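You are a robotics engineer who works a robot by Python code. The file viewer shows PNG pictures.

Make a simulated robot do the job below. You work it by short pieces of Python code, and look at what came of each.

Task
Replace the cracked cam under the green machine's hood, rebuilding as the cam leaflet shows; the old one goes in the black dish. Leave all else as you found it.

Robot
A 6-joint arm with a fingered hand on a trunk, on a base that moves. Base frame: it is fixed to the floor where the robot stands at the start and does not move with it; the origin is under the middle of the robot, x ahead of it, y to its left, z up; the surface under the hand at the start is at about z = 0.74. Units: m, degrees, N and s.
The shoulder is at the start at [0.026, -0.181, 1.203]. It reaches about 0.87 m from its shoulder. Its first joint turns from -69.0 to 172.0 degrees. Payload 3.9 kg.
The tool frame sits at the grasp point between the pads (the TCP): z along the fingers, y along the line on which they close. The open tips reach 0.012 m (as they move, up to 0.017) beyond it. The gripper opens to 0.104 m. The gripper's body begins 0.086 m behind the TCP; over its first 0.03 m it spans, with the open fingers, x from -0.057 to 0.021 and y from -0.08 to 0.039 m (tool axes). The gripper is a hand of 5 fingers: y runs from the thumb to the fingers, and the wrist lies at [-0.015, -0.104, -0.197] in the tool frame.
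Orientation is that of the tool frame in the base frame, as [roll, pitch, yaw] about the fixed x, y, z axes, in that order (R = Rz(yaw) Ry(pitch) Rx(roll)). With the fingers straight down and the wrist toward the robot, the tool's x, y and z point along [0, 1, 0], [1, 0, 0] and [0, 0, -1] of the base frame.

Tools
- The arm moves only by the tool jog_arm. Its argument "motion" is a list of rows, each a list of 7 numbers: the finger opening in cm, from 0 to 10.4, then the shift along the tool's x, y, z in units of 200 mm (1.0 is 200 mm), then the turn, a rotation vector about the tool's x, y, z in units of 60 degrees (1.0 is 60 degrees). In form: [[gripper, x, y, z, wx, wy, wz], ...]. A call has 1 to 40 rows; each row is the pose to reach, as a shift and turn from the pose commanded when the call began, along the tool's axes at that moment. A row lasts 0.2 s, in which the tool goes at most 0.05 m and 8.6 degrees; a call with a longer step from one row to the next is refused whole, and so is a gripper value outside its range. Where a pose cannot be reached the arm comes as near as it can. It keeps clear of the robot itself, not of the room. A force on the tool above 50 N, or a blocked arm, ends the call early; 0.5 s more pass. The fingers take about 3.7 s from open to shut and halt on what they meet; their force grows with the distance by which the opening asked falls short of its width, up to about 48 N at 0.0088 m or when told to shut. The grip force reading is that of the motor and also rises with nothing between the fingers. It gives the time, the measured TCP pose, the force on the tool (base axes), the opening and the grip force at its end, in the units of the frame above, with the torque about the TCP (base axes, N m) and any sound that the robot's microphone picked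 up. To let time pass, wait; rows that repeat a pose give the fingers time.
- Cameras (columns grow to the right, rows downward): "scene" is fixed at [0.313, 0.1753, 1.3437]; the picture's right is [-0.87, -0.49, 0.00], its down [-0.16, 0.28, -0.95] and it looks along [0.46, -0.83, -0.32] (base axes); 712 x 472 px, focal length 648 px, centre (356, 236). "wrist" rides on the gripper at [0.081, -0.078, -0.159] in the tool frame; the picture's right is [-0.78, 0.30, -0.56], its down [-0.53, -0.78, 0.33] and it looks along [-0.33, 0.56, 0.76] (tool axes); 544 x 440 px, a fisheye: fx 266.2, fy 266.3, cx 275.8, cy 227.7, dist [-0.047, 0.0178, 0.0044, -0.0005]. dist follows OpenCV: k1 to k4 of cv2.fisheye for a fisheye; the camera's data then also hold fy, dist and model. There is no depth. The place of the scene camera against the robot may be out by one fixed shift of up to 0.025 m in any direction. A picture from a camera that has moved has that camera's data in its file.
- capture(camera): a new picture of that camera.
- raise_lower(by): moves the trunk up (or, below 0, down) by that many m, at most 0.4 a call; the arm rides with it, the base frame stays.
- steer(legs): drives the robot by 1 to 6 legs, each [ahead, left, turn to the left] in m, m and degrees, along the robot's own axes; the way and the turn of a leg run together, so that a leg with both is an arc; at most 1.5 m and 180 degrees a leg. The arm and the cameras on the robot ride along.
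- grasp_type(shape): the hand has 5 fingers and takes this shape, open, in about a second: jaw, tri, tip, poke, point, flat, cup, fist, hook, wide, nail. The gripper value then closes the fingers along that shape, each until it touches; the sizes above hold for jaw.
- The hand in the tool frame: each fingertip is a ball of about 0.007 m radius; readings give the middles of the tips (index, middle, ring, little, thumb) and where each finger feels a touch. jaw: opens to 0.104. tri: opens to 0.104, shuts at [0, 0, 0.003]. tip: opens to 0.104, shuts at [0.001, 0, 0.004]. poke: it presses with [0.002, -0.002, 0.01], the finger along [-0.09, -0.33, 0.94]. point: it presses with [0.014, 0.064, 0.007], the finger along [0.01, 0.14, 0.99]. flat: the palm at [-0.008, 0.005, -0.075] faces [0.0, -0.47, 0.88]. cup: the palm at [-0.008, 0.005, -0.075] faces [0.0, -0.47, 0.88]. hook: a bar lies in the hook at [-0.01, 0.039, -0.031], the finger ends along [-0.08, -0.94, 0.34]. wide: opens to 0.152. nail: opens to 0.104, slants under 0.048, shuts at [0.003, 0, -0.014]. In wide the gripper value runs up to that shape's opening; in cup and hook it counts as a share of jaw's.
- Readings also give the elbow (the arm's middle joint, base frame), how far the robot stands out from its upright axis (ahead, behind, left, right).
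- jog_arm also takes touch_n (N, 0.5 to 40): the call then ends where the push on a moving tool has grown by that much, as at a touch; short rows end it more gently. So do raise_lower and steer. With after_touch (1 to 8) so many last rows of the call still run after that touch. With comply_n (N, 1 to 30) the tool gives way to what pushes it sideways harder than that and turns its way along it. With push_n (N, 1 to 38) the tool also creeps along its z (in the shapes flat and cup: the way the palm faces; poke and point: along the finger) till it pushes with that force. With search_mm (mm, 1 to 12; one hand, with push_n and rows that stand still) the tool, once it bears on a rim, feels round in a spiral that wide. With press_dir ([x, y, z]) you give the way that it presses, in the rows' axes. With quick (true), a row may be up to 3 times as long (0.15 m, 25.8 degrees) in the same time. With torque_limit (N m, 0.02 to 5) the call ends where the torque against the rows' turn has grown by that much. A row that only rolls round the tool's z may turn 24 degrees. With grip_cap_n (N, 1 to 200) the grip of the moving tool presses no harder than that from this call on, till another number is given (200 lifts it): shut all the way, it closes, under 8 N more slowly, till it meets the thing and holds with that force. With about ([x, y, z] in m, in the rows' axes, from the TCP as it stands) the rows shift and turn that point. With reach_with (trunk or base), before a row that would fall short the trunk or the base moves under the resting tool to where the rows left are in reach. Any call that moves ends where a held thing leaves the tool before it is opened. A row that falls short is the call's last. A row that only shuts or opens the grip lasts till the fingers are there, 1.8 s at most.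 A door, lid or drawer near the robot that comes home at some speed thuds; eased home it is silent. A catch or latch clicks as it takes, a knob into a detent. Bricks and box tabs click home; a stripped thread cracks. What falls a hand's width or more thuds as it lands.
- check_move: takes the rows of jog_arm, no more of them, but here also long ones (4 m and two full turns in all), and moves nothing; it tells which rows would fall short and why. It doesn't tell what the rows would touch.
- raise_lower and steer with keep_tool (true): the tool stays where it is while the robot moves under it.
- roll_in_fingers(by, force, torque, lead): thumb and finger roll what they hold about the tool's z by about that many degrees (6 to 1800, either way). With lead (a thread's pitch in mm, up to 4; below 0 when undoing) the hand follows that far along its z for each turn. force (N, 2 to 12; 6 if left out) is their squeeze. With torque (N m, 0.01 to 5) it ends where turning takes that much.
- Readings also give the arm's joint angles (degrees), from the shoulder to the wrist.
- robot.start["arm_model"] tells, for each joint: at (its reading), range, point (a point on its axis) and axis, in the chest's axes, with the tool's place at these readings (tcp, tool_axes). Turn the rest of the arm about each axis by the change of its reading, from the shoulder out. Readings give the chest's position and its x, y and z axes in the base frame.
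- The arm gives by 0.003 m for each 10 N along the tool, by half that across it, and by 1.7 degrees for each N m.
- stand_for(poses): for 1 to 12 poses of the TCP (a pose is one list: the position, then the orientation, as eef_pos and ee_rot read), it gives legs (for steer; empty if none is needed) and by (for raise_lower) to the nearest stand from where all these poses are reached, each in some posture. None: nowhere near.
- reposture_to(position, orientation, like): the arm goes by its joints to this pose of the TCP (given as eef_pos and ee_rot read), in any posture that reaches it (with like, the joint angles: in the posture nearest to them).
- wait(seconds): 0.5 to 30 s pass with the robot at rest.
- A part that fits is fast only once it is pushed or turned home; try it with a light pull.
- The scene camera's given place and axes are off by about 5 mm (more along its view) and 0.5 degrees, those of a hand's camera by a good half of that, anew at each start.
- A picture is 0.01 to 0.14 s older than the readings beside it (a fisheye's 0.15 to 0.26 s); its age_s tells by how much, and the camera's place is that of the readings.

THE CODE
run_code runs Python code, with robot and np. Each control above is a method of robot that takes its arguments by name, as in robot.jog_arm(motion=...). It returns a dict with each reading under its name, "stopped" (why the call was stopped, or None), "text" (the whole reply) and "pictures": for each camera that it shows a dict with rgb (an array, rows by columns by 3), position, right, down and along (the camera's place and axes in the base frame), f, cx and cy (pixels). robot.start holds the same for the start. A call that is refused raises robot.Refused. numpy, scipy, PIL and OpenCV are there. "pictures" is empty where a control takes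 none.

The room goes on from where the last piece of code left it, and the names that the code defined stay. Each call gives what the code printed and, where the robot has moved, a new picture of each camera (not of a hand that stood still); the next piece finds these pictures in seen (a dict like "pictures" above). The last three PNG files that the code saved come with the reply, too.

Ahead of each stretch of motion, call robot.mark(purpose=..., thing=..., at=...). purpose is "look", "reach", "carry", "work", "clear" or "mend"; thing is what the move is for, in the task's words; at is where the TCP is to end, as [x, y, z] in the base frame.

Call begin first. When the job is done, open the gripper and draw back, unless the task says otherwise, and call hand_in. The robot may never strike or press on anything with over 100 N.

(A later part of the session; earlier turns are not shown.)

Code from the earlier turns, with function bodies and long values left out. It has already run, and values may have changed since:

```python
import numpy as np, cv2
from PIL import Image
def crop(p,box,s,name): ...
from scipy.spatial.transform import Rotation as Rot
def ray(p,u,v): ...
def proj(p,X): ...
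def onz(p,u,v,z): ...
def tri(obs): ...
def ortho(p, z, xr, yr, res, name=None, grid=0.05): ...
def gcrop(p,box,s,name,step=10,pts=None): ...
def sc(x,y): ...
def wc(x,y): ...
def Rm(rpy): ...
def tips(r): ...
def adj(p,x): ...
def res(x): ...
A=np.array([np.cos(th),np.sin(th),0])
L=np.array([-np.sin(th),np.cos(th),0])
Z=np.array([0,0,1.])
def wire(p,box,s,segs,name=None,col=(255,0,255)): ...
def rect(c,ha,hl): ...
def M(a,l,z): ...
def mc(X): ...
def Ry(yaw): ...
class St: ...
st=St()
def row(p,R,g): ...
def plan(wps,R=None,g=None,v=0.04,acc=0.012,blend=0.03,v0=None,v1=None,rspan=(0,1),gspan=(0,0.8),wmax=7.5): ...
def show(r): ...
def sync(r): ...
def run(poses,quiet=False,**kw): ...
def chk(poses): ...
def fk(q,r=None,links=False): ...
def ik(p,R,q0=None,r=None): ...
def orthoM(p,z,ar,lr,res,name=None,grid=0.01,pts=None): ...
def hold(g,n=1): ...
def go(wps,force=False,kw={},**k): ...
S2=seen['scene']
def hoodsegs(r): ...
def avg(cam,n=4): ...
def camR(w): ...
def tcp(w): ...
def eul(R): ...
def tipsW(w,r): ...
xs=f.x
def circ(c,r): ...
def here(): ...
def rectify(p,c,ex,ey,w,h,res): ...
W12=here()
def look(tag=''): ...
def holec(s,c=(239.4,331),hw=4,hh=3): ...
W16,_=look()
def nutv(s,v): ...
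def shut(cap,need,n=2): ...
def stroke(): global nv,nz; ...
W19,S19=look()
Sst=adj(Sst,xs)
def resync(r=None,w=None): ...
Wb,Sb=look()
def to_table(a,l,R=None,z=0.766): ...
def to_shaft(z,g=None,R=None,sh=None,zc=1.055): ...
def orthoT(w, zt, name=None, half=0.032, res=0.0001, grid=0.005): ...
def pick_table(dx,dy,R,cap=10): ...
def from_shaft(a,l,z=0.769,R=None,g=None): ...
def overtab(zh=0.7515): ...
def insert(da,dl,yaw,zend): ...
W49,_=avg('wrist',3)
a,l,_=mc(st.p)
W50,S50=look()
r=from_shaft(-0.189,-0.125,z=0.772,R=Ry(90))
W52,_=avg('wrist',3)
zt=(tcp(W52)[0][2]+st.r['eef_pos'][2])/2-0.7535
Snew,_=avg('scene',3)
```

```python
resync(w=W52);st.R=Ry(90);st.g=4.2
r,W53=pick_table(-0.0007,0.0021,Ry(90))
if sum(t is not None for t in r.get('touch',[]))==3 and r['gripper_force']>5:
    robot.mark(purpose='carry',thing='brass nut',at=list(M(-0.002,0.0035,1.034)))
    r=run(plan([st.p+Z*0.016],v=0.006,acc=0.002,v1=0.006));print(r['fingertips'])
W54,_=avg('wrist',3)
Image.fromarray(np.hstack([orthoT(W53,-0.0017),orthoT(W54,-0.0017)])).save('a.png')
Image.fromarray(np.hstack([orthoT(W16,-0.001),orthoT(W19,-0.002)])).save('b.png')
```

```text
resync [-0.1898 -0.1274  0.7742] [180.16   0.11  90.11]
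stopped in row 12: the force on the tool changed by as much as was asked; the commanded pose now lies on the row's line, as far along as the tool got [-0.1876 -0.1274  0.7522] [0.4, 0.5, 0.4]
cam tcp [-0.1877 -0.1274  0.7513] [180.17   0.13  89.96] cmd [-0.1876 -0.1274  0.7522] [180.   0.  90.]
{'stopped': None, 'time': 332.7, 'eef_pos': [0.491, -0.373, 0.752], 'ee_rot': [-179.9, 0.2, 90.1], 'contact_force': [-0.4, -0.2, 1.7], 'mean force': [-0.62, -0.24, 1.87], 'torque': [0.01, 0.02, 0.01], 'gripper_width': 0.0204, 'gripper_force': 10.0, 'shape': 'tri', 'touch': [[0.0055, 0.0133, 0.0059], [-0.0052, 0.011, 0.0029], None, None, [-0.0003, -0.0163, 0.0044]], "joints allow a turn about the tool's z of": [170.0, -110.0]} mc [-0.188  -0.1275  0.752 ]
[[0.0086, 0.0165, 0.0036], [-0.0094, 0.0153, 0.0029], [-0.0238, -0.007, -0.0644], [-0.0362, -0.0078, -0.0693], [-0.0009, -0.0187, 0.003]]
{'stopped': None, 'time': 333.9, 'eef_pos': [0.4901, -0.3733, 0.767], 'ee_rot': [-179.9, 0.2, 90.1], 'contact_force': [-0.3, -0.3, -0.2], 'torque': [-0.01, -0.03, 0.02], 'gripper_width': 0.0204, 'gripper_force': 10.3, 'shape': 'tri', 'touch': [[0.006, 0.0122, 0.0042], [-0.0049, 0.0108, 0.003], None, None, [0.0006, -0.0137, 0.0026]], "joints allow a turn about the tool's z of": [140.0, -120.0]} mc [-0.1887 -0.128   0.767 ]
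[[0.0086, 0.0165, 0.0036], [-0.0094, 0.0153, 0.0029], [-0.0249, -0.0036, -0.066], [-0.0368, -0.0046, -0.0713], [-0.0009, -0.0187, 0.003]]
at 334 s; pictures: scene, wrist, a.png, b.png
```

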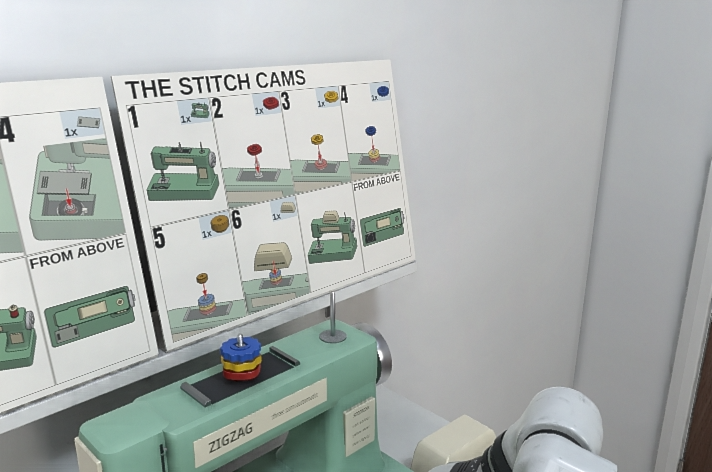

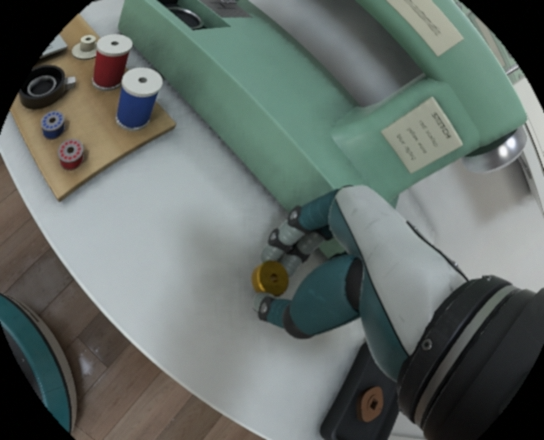

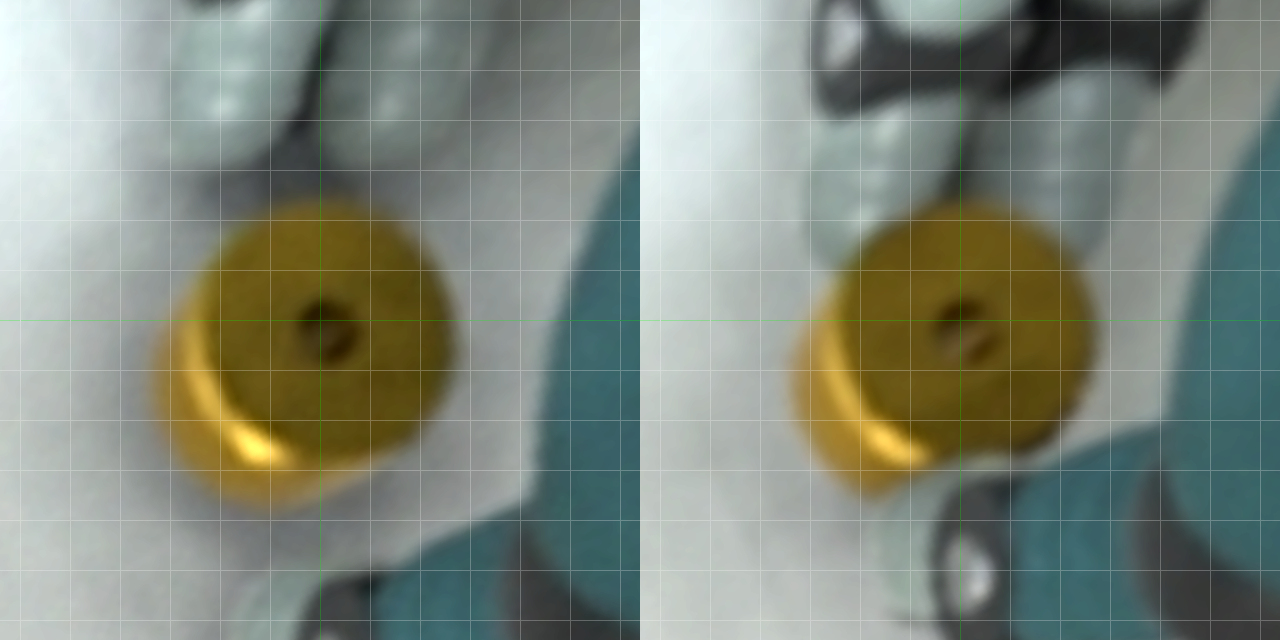

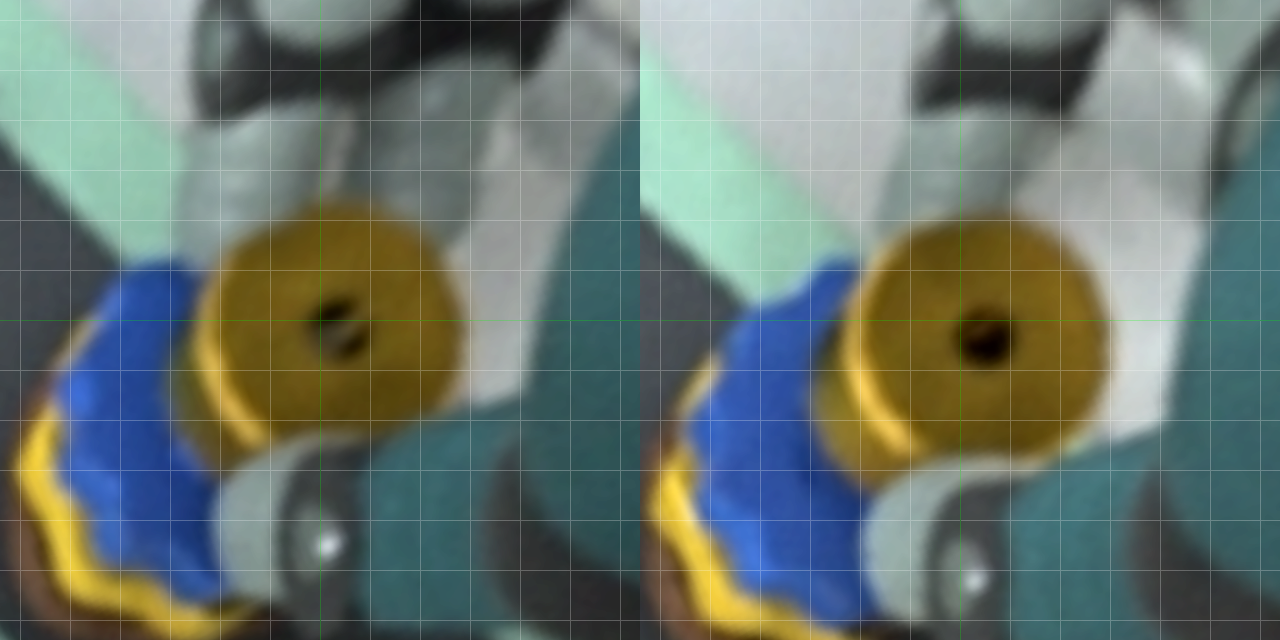

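```python
resync(w=W54)
a,l,_=mc(st.p)
r=go([M(a,l,0.92),M(-0.12,l*0.55,1.058),M(-0.001,0.003,1.058),M(-0.001,0.003,1.047)],R=Ry(116),blend=[0.08,0.05,0.01],rspan=(0.1,0.85),v=0.036)
W55,S55=look();r55=dict(r);S55,_=avg('scene',4);S55=adj(S55,xs)
def holefull(s,c):
    for _ in range(3):
        u0,v0=int(round(c[0])),int(round(c[1]))
        im=s['rgb'][v0-3:v0+4,u0-5:u0+6,0].astype(float);bg=(im[0]+im[-1])/2
        w=np.clip(1-im/bg-0.15,0,None);vv,uu=np.mgrid[v0-3:v0+4,u0-5:u0+6];c=((w*uu).sum()/w.sum(),(w*vv).sum()/w.sum())
    return np.array(c)
h0=holefull(S2,(239.4,331));h=holefull(S55,(238.6,317));print(h0,h,'axis u',h0[0]+0.058*(h[1]-h0[1]))
Image.fromarray(np.hstack([orthoT(W55,-0.0017),orthoT(W55,(tcp(W55)[0][2]+r['eef_pos'][2])/2-1.015)])).save('c.png')
```

```text
resync [-0.1885 -0.1281  0.7661] [180.17   0.17  90.07]
{'stopped': None, 'time': 337.4, 'eef_pos': [0.7095, -0.3019, 1.0474], 'ee_rot': [-180.0, -0.2, 116.2], 'contact_force': [0.6, -0.2, -0.6], 'torque': [0.01, -0.01, 0.01], 'gripper_width': 0.0181, 'gripper_force': 9.8, 'shape': 'tri', 'touch': [[0.0058, 0.0132, 0.0037], [-0.0045, 0.0122, 0.0031], None, None, [0.0, -0.0147, 0.0032]], "joints allow a turn about the tool's z of": [90.0, -10.0]} mc [0.0016 0.0024 1.0474]
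cam tcp [0.0001 0.0013 1.0481] [180.12  -0.23 116.04] cmd [-0.001  0.003  1.047] [180.   0. 116.]
[239.3787 331.1292] [238.7457 315.6436] axis u 238.4805078731627
at 337 s; pictures: scene, wrist, a.png, c.png
```

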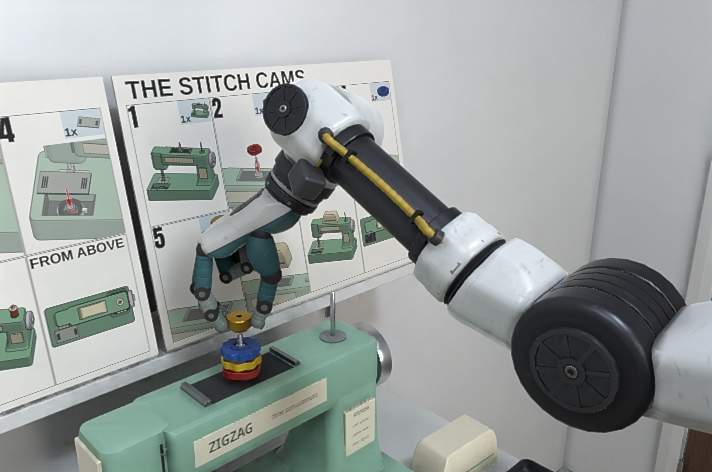

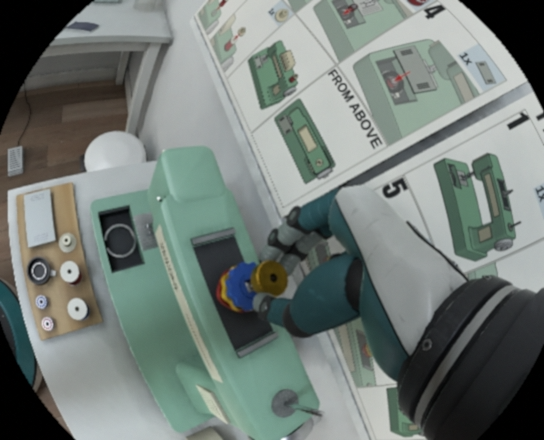

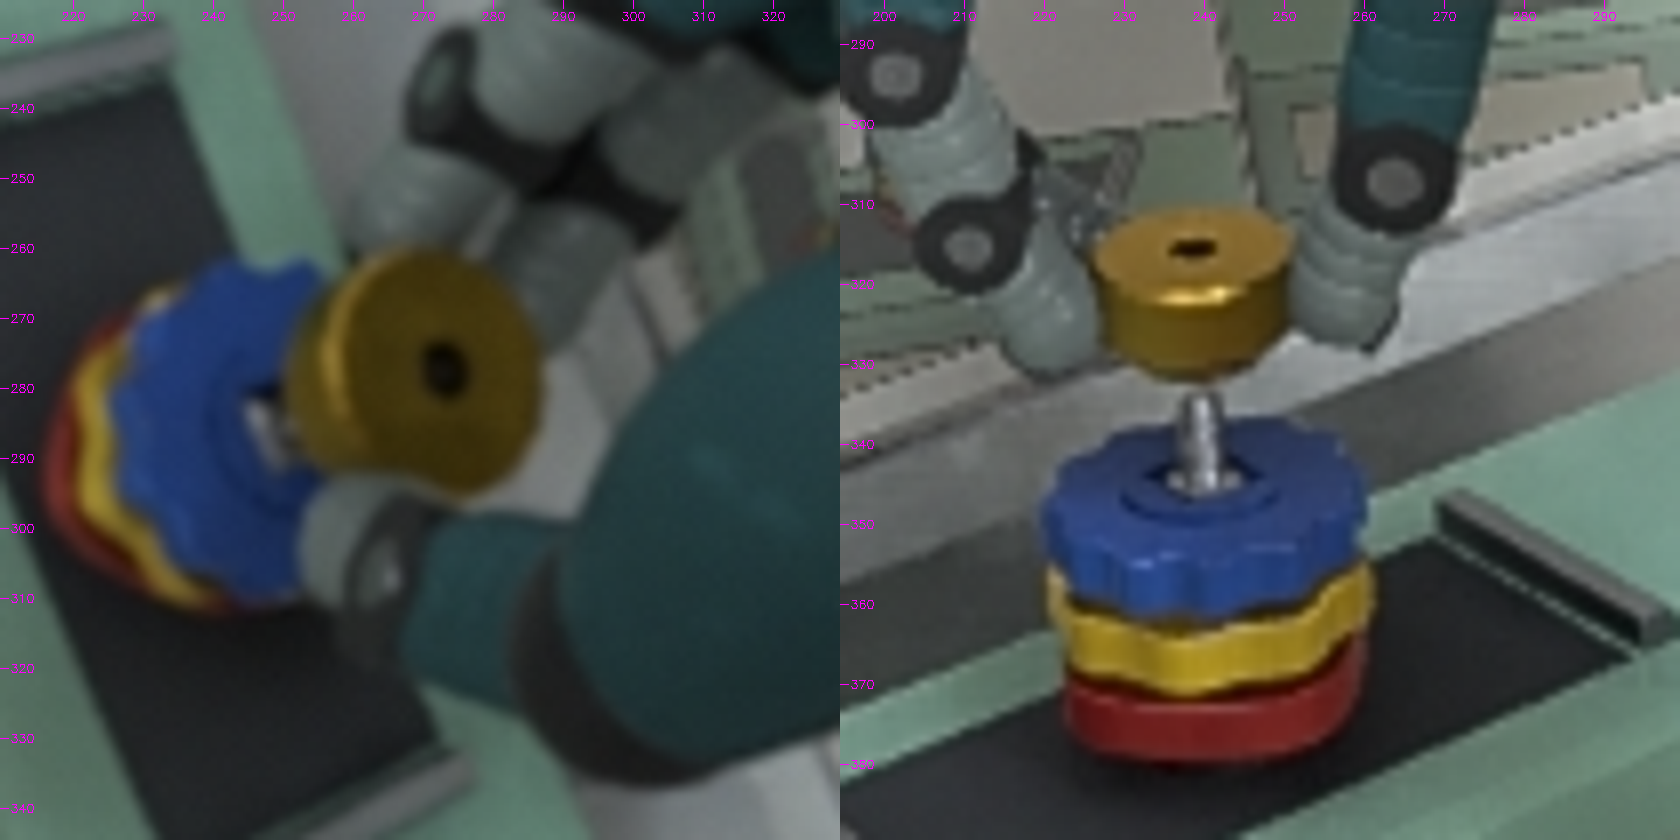

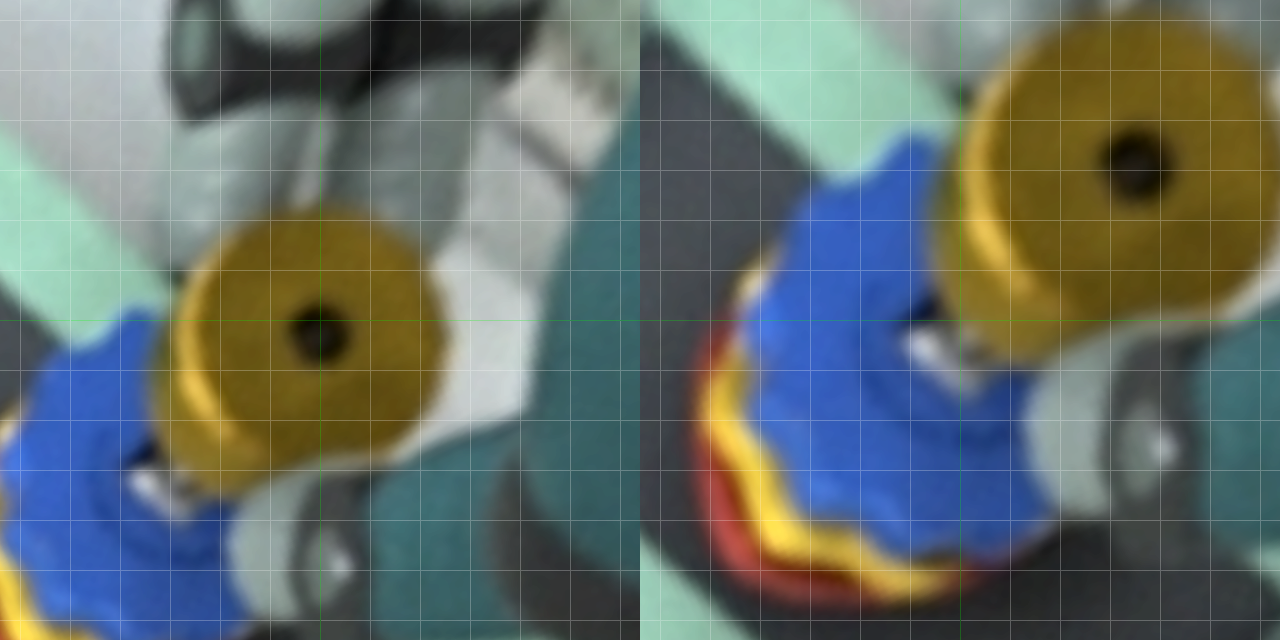

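```python
c=st.p+A*0.0001+L*0.0003
r=run([(np.array([c[0],c[1],z]),Ry(116),0) for z in np.r_[1.044,1.042,np.arange(1.0405,1.027,-0.0012)]],touch_n=3)
W56,S56=look();print(holefull(S56,(239.2,326)))
```

```text
{'stopped': "stopped in row 12: the force on the tool changed by as much as was asked; the commanded pose now lies on the row's line, as far along as the tool got", 'time': 340.3, 'eef_pos': [0.7091, -0.3011, 1.0329], 'ee_rot': [-179.9, -0.1, 116.0], 'contact_force': [-2.8, -1.6, 0.4], 'torque': [-0.01, 0.02, 0.01], 'gripper_width': 0.0188, 'gripper_force': 10.3, 'shape': 'tri', 'touch': [[0.0056, 0.0114, 0.0041], [-0.005, 0.011, 0.0041], None, None, [-0.0007, -0.0139, 0.0023]], "joints allow a turn about the tool's z of": [90.0, -10.0], 'stopped in row 12': "the force on the tool changed by as much as was asked; the commanded pose now lies on the row's line, as far along as the tool got"} mc [0.001  0.0031 1.0329]
cam tcp [0.0003 0.0024 1.0329] [180.09   0.02 116.04] cmd [0.001  0.0031 1.0329] [180.1  -0.1 116. ]
[239.1822 327.7397]
at 340 s; pictures: scene, wrist, a.png
```

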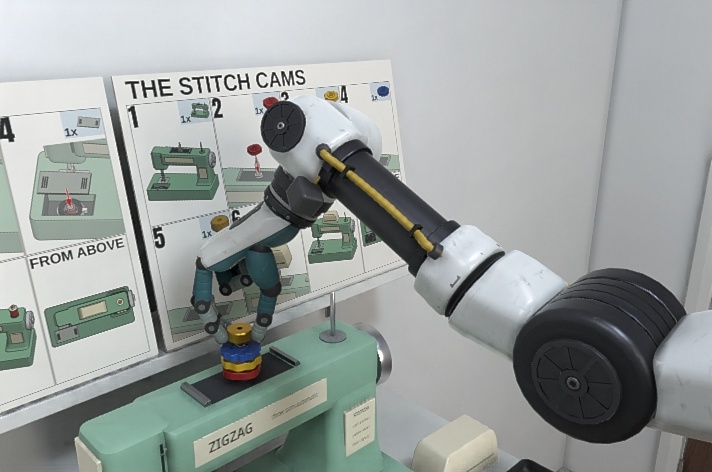

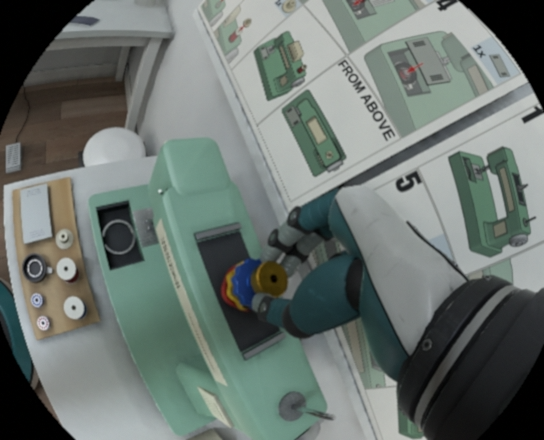

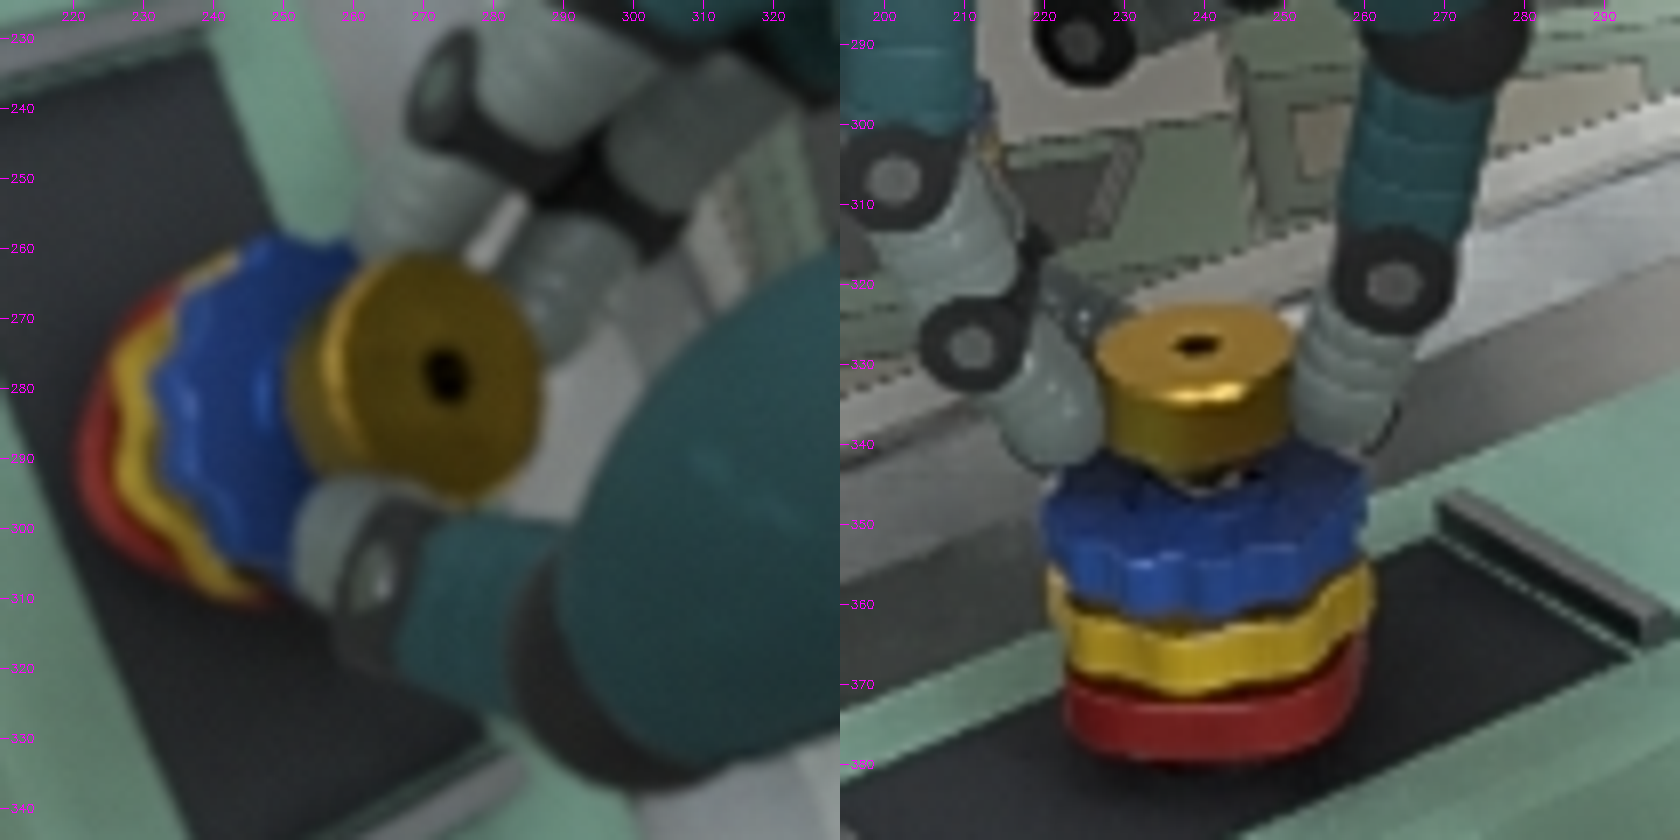

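```python
resync(w=W56);st.R=Ry(116)
robot.mark(purpose='work',thing='brass nut',at=list(M(-0.002,0.0033,1.0295)))
nv=holefull(S56,(239.2,327))[1]
def turn_in(c,tl=0.25,ys=(108,93,76,59,44,36)):
    global nv
    r=run([(c,st.R,0)]+[(c,Ry(y),0) for y in ys],quiet=True,torque_limit=tl)
    return r
r=turn_in(M(-0.001,0.003,1.0315));show(r)
W57,S57=look()
```

```text
resync [0.0006 0.0027 1.0329] [180.09  -0.04 116.02]
{'stopped': None, 'time': 342.2, 'eef_pos': [0.7072, -0.3016, 1.0331], 'ee_rot': [-179.9, -0.2, 36.1], 'contact_force': [-3.4, -2.5, 1.1], 'torque': [-0.01, 0.01, 0.05], 'gripper_width': 0.0183, 'gripper_force': 10.2, 'shape': 'tri', 'touch': [[0.0058, 0.012, 0.0044], [-0.0055, 0.0124, 0.0035], None, None, [-0.0016, -0.0142, 0.0035]], "joints allow a turn about the tool's z of": [20.0, -90.0]} mc [-0.0007  0.002   1.0331]
cam tcp [-0.0019  0.0024  1.0323] [179.98  -0.28  36.  ] cmd [-0.001   0.003   1.0315] [180.   0.  36.]
at 342 s; pictures: scene, wrist, a.png
```

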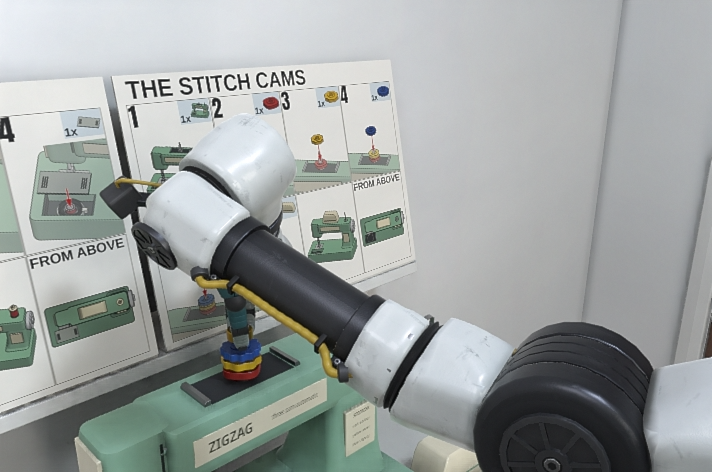

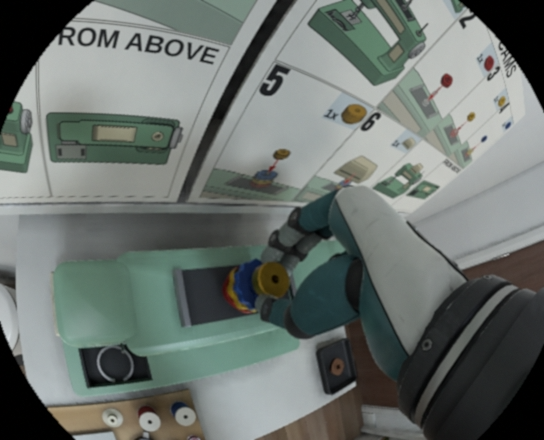

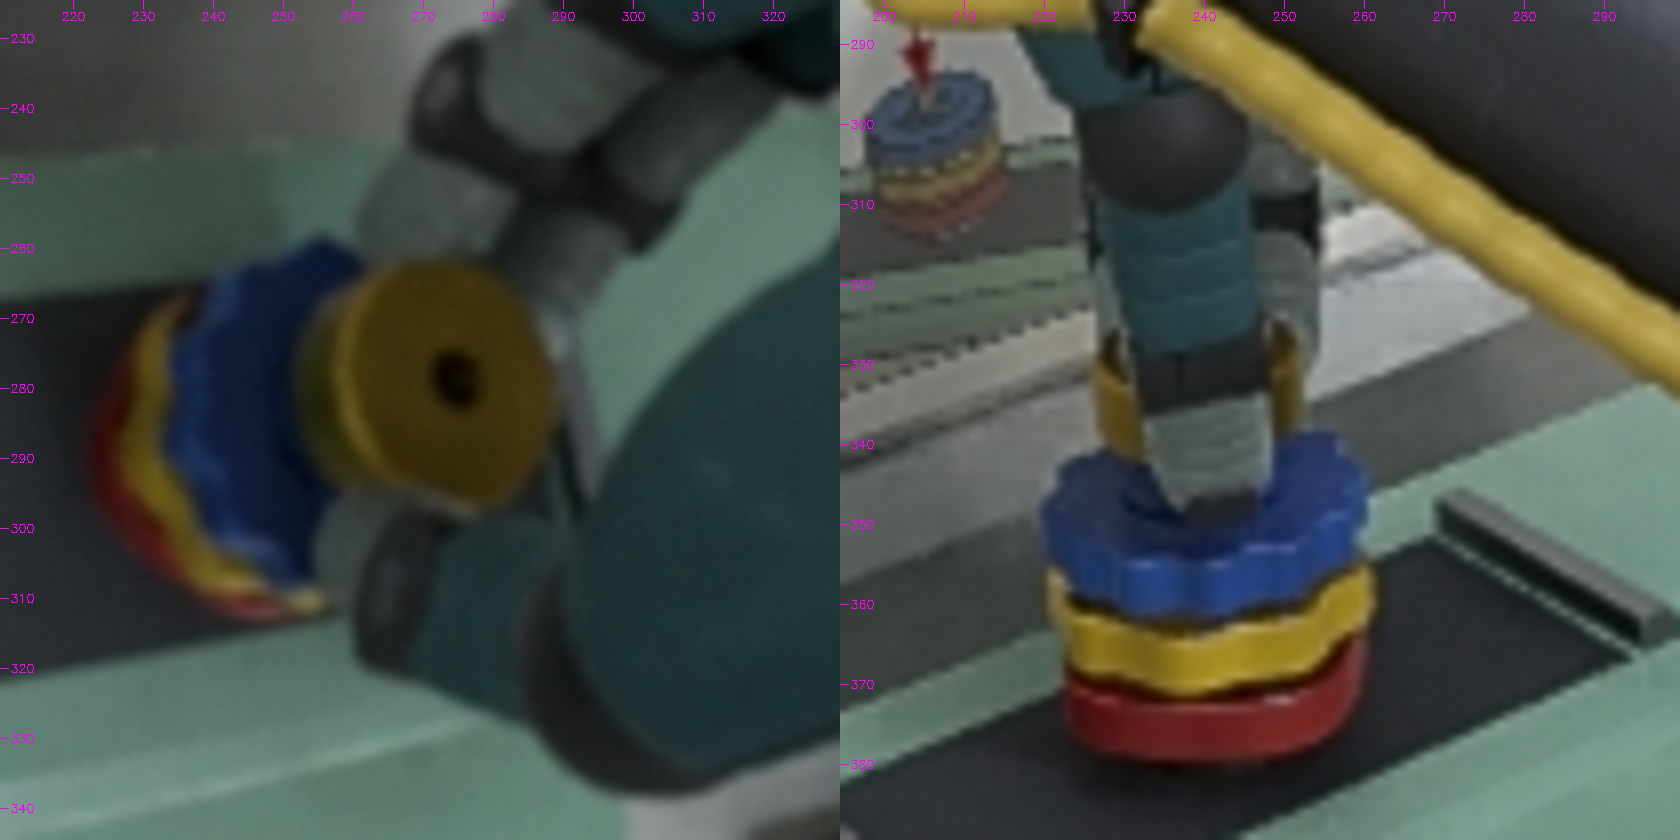

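```python
def stroke_in(tl=0.25,cap=10):
    global nv
    zc=1.0292+(h0[1]-nv-0.18)/0.86*0.001
    c=M(-0.002,0.0028,zc)
    y0=Rot.from_matrix(st.R).as_euler('xyz',degrees=True)[2]
    back=[y for y in(48,68,88,106,116) if y>y0+3]
    run([(c,Ry(y0),3.6),(c,Ry(y0),3.6)]+[(c,Ry(y),3.6) for y in back],quiet=True)
    s=robot.capture(camera='scene')['pictures']['scene'];h=holefull(s,(239.2,nv));d=h[1]-nv;nv=h[1]
    print('nut',h,'sank px %.2f'%d,'left mm %.2f'%((h0[1]-nv)/0.86))
    if abs(h[0]-(h0[0]+0.058*(h[1]-h0[1])))>0.6: return None,d
    r0=shut(cap,cap*0.7)
    r=turn_in(c-Z*0.0008,tl)
    print('   ',r['time'],r['stopped'],r.get('heard'),'grip',r0['gripper_force'],r['gripper_force'],'F',r0['contact_force'],r['contact_force'],'T',r['torque'][2],mc(r['eef_pos']),r['ee_rot'])
    return r,d
for i in range(3):
    r,d=stroke_in()
    if r is None or r['stopped'] or r.get('heard'): break
```

```text
nut [239.1509 327.8925] sank px 0.15 left mm 3.76
    348.4 None None grip 10.0 10.2 F [2.0, 0.3, 0.3] [5.6, -0.3, -0.8] T 0.02 [-0.0011  0.0047  1.0318] [179.8, -0.1, 36.0]
nut [239.173  328.1086] sank px 0.22 left mm 3.51
    355.8 None None grip 9.7 9.7 F [1.3, 0.7, -0.4] [5.5, 2.8, 0.0] T 0.05 [-0.0011  0.0054  1.032 ] [180.0, -0.2, 35.9]
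nut [239.265  328.2891] sank px 0.18 left mm 3.30
    362.7 None None grip 8.9 9.8 F [-1.2, 0.6, -0.2] [2.8, 1.0, 0.7] T -0.02 [-0.0013  0.0049  1.0314] [-179.9, -0.1, 35.9]
at 363 s; pictures: scene, wrist
```

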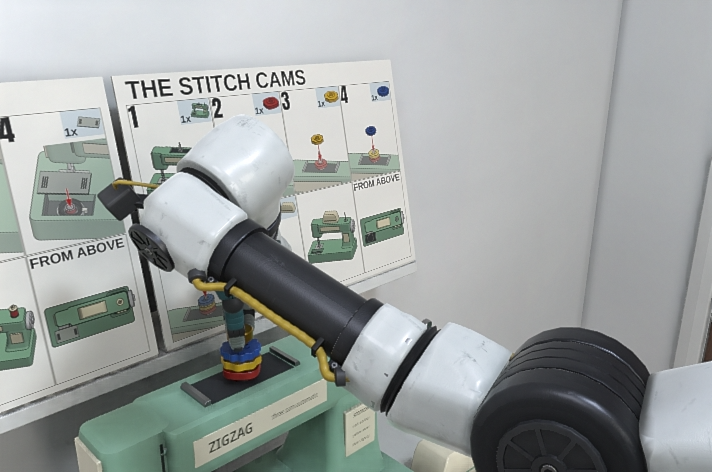

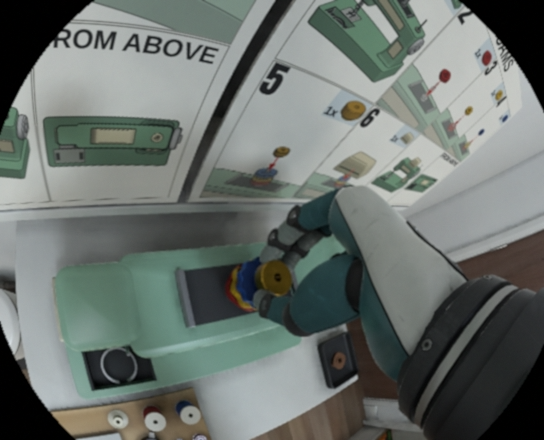

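```python
NC=(-0.0013,0.0032)
def regrip(cap=10):
    global nv
    zc=1.0290+(h0[1]-nv-0.18)/0.86*0.001
    c=M(*NC,max(zc,1.029))
    y0=Rot.from_matrix(st.R).as_euler('xyz',degrees=True)[2]
    back=[y for y in(48,68,88,106,116) if y>y0+3]
    run([(c,Ry(y0),3.6),(c,Ry(y0),3.6)]+[(c,Ry(y),3.6) for y in back],quiet=True)
    s,_=avg('scene',2);h=holefull(s,(239.2,nv));d=h[1]-nv;nv=h[1];left=(h0[1]-nv)/0.86
    print('nut',h,'sank px %.2f'%d,'left mm %.2f'%left)
    r0=shut(cap,cap*0.7)
    return c,left,d
for i in range(16):
    c,left,d=regrip()
    if left<0.36 or d<0.05: break
    r=turn_in(c-Z*0.0005,0.2)
    print('   ',r['time'],r['stopped'],r.get('heard'),r['gripper_force'],'F',r['contact_force'],'T',r['torque'][2],mc(r['eef_pos']))
    if r['stopped'] or r.get('heard'): break
W58,S58=look()
```

```text
nut [239.239  328.4649] sank px 0.18 left mm 3.10
    369.3 None None 10.1 F [4.7, 1.4, -0.4] T 0.04 [-0.0012  0.0045  1.0314]
nut [239.2531 328.6381] sank px 0.17 left mm 2.90
    376.3 None None 10.0 F [2.0, -0.6, 0.4] T 0.03 [-0.0011  0.0039  1.0311]
nut [239.2729 328.8209] sank px 0.18 left mm 2.68
    382.4 None None 10.4 F [3.0, 0.5, 0.1] T 0.03 [-0.0014  0.0035  1.0308]
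nut [239.332  329.0624] sank px 0.24 left mm 2.40
    388.4 None None 10.1 F [5.3, 2.0, -0.9] T 0.02 [-0.0017  0.0055  1.0308]
nut [239.3068 329.2377] sank px 0.18 left mm 2.20
    395.9 None None 9.8 F [4.6, 0.3, -0.9] T 0.01 [-0.0004  0.0058  1.0304]
nut [239.2875 329.4357] sank px 0.20 left mm 1.97
    402.5 None None 10.0 F [2.7, -0.5, 1.8] T 0.02 [-0.0008  0.0041  1.0304]
nut [239.3019 329.5974] sank px 0.16 left mm 1.78
    408.5 None None 9.7 F [3.3, 0.0, 0.3] T 0.06 [-0.001   0.0045  1.03  ]
nut [239.4016 329.7487] sank px 0.15 left mm 1.61
    414.7 None None 10.4 F [3.9, 1.0, -0.1] T 0.02 [-0.0017  0.004   1.0297]
nut [239.3307 329.9688] sank px 0.22 left mm 1.35
    420.9 None None 10.2 F [4.0, -0.3, 1.2] T 0.02 [-0.0009  0.0051  1.0289]
nut [239.3615 330.1513] sank px 0.18 left mm 1.14
    427.0 None None 10.0 F [3.2, -1.3, 1.7] T 0.05 [-0.0005  0.0041  1.0303]
nut [239.3308 330.3782] sank px 0.23 left mm 0.87
    434.1 None None 6.8 F [1.0, -1.4, 1.3] T 0.0 [-0.0018  0.0041  1.0284]
nut [239.3486 330.5104] sank px 0.13 left mm 0.72
    440.4 None None 10.1 F [4.2, 1.0, 0.0] T -0.01 [-0.0003  0.0045  1.0292]
nut [239.3776 330.7212] sank px 0.21 left mm 0.47
    449.1 None None 10.5 F [4.2, -0.3, 0.0] T 0.0 [-0.0007  0.0056  1.0287]
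nut [239.3796 330.9175] sank px 0.20 left mm 0.25
cam tcp [-0.0024  0.0054  1.0278] [179.92  -0.04 116.13] cmd [-0.0013  0.0032  1.0293] [180.   0. 116.]
at 453 s; pictures: scene, wrist, a.png
```

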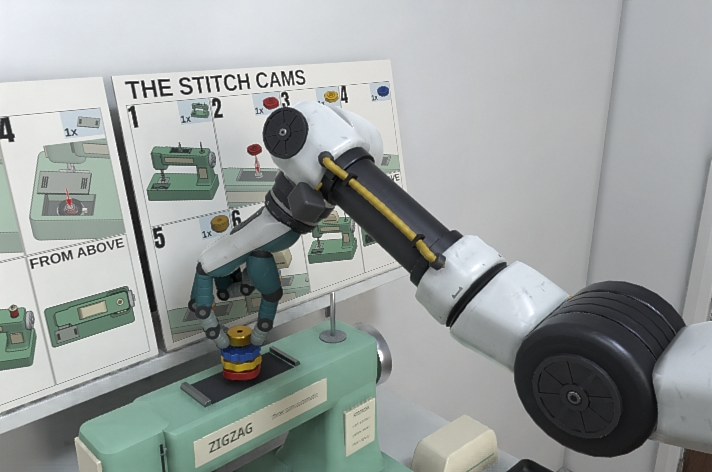

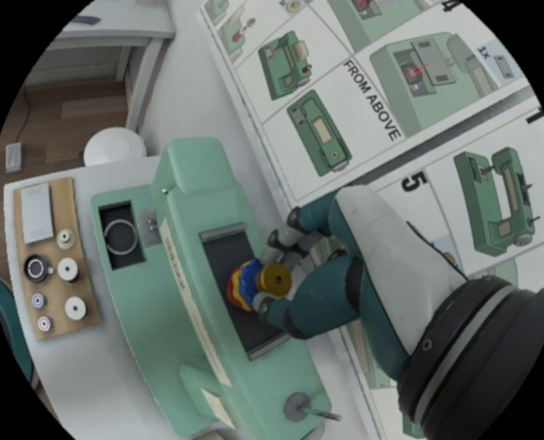

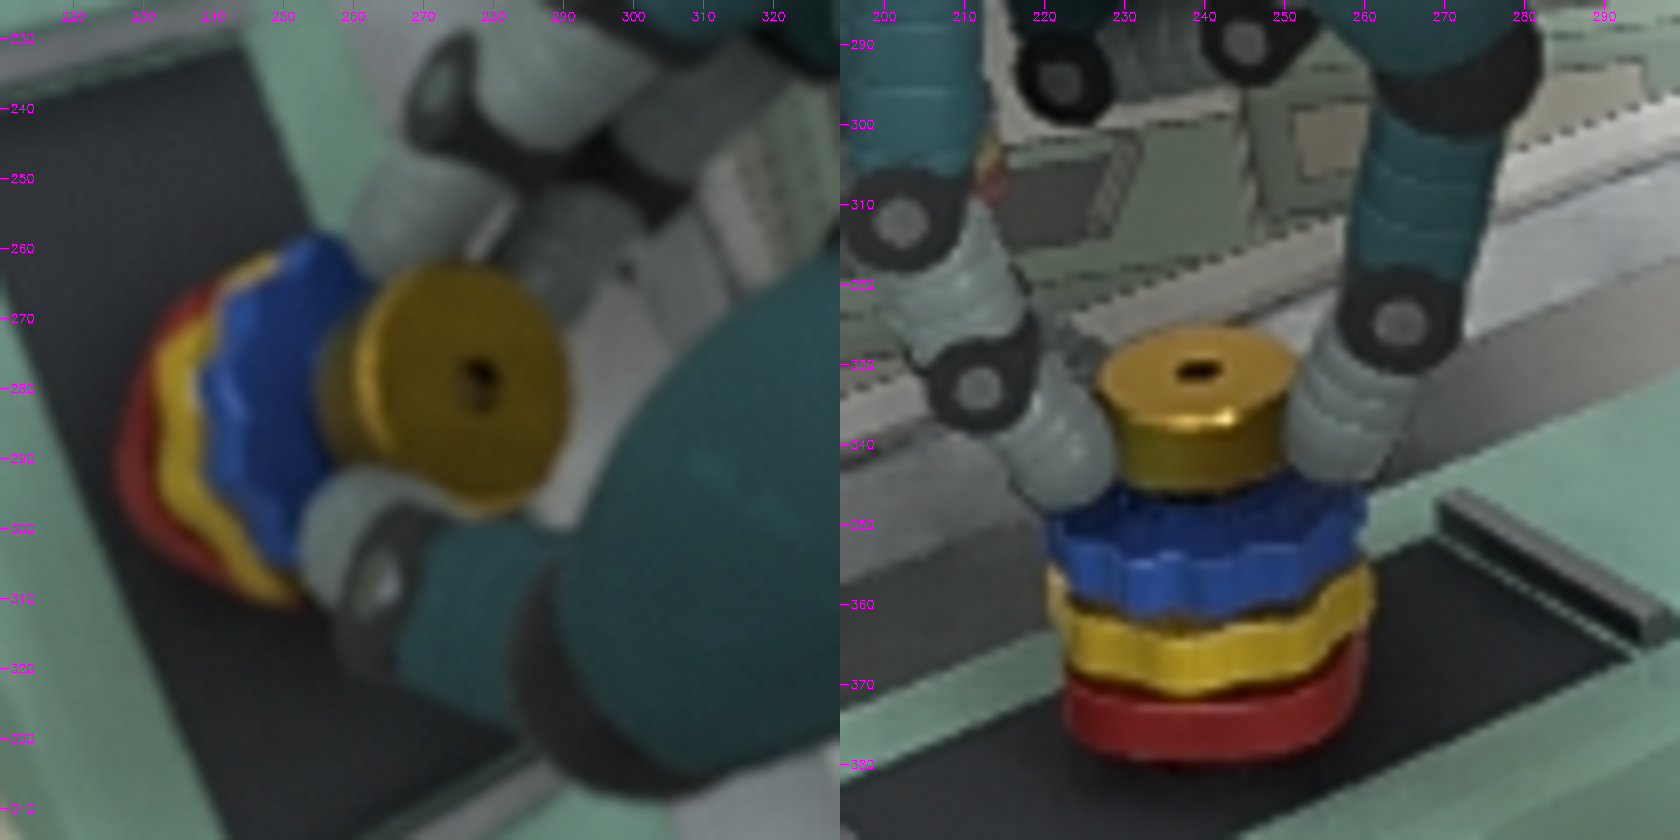

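```python
r=turn_in(c+Z*0.0003,0.14,ys=(108,98,88,79,71,64,58,52,46,41,36));show(r)
if not r['stopped']:
    c,left,d=regrip(cap=14)
    r=turn_in(c+Z*0.0003,0.16,ys=tuple(range(113,60,-3)));show(r)
r=robot.wait(seconds=0.5);show(r)
W59,S59=look();print(holec(S59),holec(S2))
```

```text
{'stopped': None, 'time': 456.3, 'eef_pos': [0.7071, -0.2987, 1.0284], 'ee_rot': [-179.8, -0.2, 36.0], 'contact_force': [2.3, -0.9, -1.0], 'torque': [-0.02, 0.02, 0.03], 'gripper_width': 0.02, 'gripper_force': 9.4, 'shape': 'tri', 'touch': [[0.0059, 0.0118, 0.0034], [-0.0061, 0.0131, 0.0043], None, None, [-0.0003, -0.0118, 0.0029]], "joints allow a turn about the tool's z of": [20.0, -90.0]} mc [-0.0016  0.0048  1.0284]
nut [239.2887 331.0952] sank px 0.18 left mm 0.04
{'stopped': None, 'time': 465.1, 'eef_pos': [0.7089, -0.2978, 1.0283], 'ee_rot': [-179.9, -0.1, 62.1], 'contact_force': [5.2, 0.4, 0.4], 'torque': [-0.01, -0.02, 0.05], 'gripper_width': 0.0203, 'gripper_force': 14.2, 'shape': 'tri', 'touch': [[0.0071, 0.0115, 0.0038], [-0.0061, 0.0118, 0.004], None, None, [-0.0003, -0.015, 0.002]], "joints allow a turn about the tool's z of": [40.0, -70.0]} mc [-0.0002  0.0062  1.0283]
{'stopped': None, 'time': 465.6, 'eef_pos': [0.7089, -0.2979, 1.0283], 'ee_rot': [-179.9, 0.0, 62.1], 'contact_force': [5.6, 2.0, 0.2], 'mean force': [4.91, 1.21, 0.31], 'torque': [-0.02, -0.07, 0.08], 'gripper_width': 0.0203, 'gripper_force': 13.9, 'shape': 'tri', 'touch': [[0.0067, 0.0107, 0.0046], [-0.0062, 0.0115, 0.0037], None, None, [-0.0012, -0.0137, 0.0019]]} mc [-0.0001  0.0061  1.0283]
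cam tcp [-0.002   0.0047  1.0277] [180.04  -0.01  62.06] cmd [-0.0013  0.0032  1.0293] [180.   0.  62.]
(np.float64(238.766), np.float64(329.689)) (np.float64(238.843), np.float64(331.165))
at 466 s; pictures: scene, wrist, a.png
```

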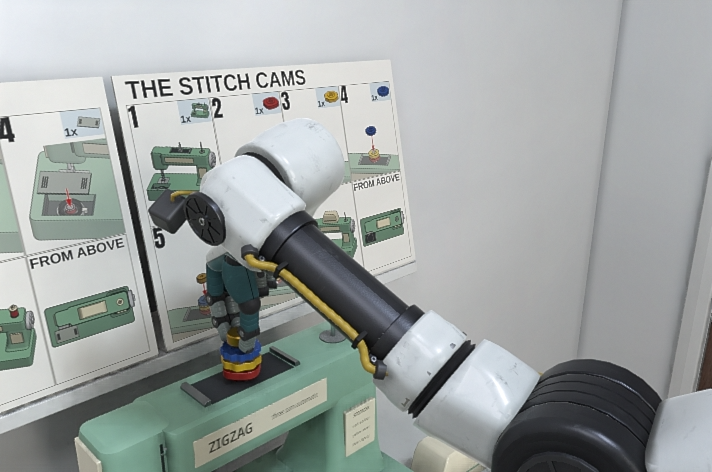

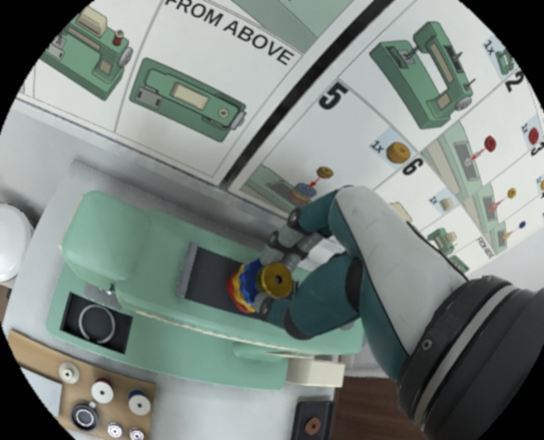

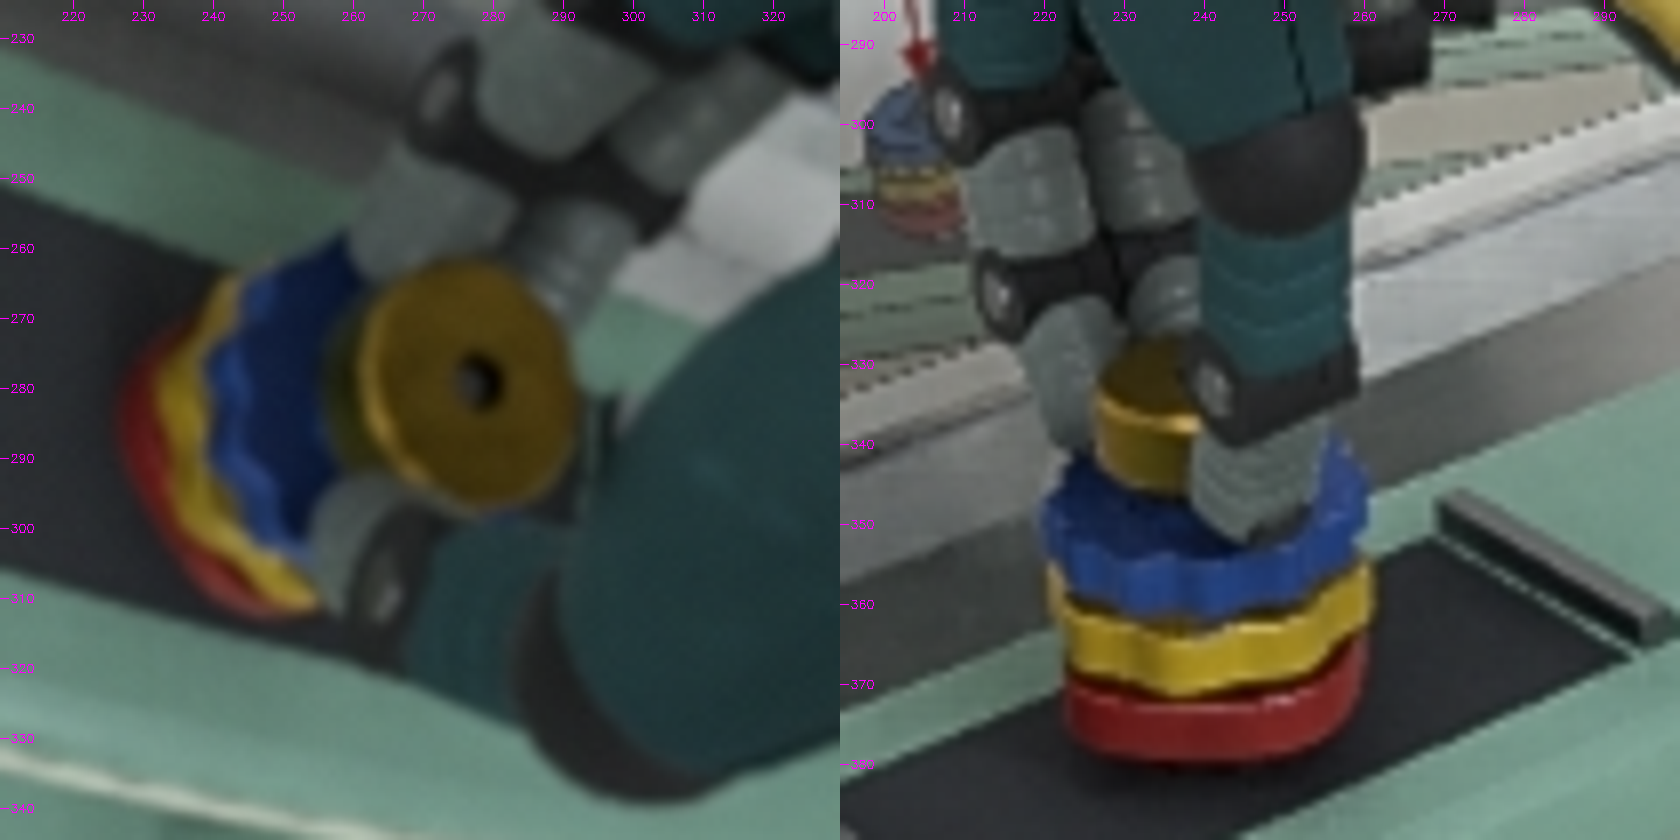

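```python
c=st.p+A*0.0008+L*0.0004
r=run([(c,Ry(y),0) for y in range(60,35,-3)],torque_limit=0.11)
tq=[r['torque'][2]]
r=robot.wait(seconds=0.5);show(r);print(r['fingertips'])
W60,S60=look()
```

```text
{'stopped': None, 'time': 467.7, 'eef_pos': [0.7082, -0.2979, 1.028], 'ee_rot': [-179.7, -0.3, 36.3], 'contact_force': [3.7, 0.3, 0.3], 'torque': [0.02, -0.03, 0.06], 'gripper_width': 0.0197, 'gripper_force': 13.6, 'shape': 'tri', 'touch': [[0.0072, 0.0102, 0.0027], [-0.0081, 0.0116, 0.0044], None, None, [-0.0008, -0.0131, 0.0011]], "joints allow a turn about the tool's z of": [10.0, -90.0]} mc [-0.0008  0.0059  1.028 ]
{'stopped': None, 'time': 468.2, 'eef_pos': [0.7081, -0.2979, 1.0281], 'ee_rot': [-179.7, -0.3, 36.2], 'contact_force': [4.8, 1.3, -0.3], 'mean force': [4.5, 0.82, 0.09], 'torque': [0.01, 0.0, 0.12], 'gripper_width': 0.0197, 'gripper_force': 14.0, 'shape': 'tri', 'touch': [[0.0076, 0.0108, 0.0026], [-0.0078, 0.0121, 0.0037], None, None, [-0.0005, -0.0128, 0.0022]]} mc [-0.0009  0.0058  1.0281]
[[0.0088, 0.0133, 0.003], [-0.0102, 0.0155, 0.0034], [-0.0247, -0.005, -0.0655], [-0.0375, -0.0061, -0.0697], [0.001, -0.0174, 0.0017]]
cam tcp [-0.0006  0.0053  1.029 ] [180.08  -0.26  36.18] cmd [-0.0005  0.0036  1.0293] [180.   0.  36.]
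at 468 s; pictures: scene, wrist, a.png
```

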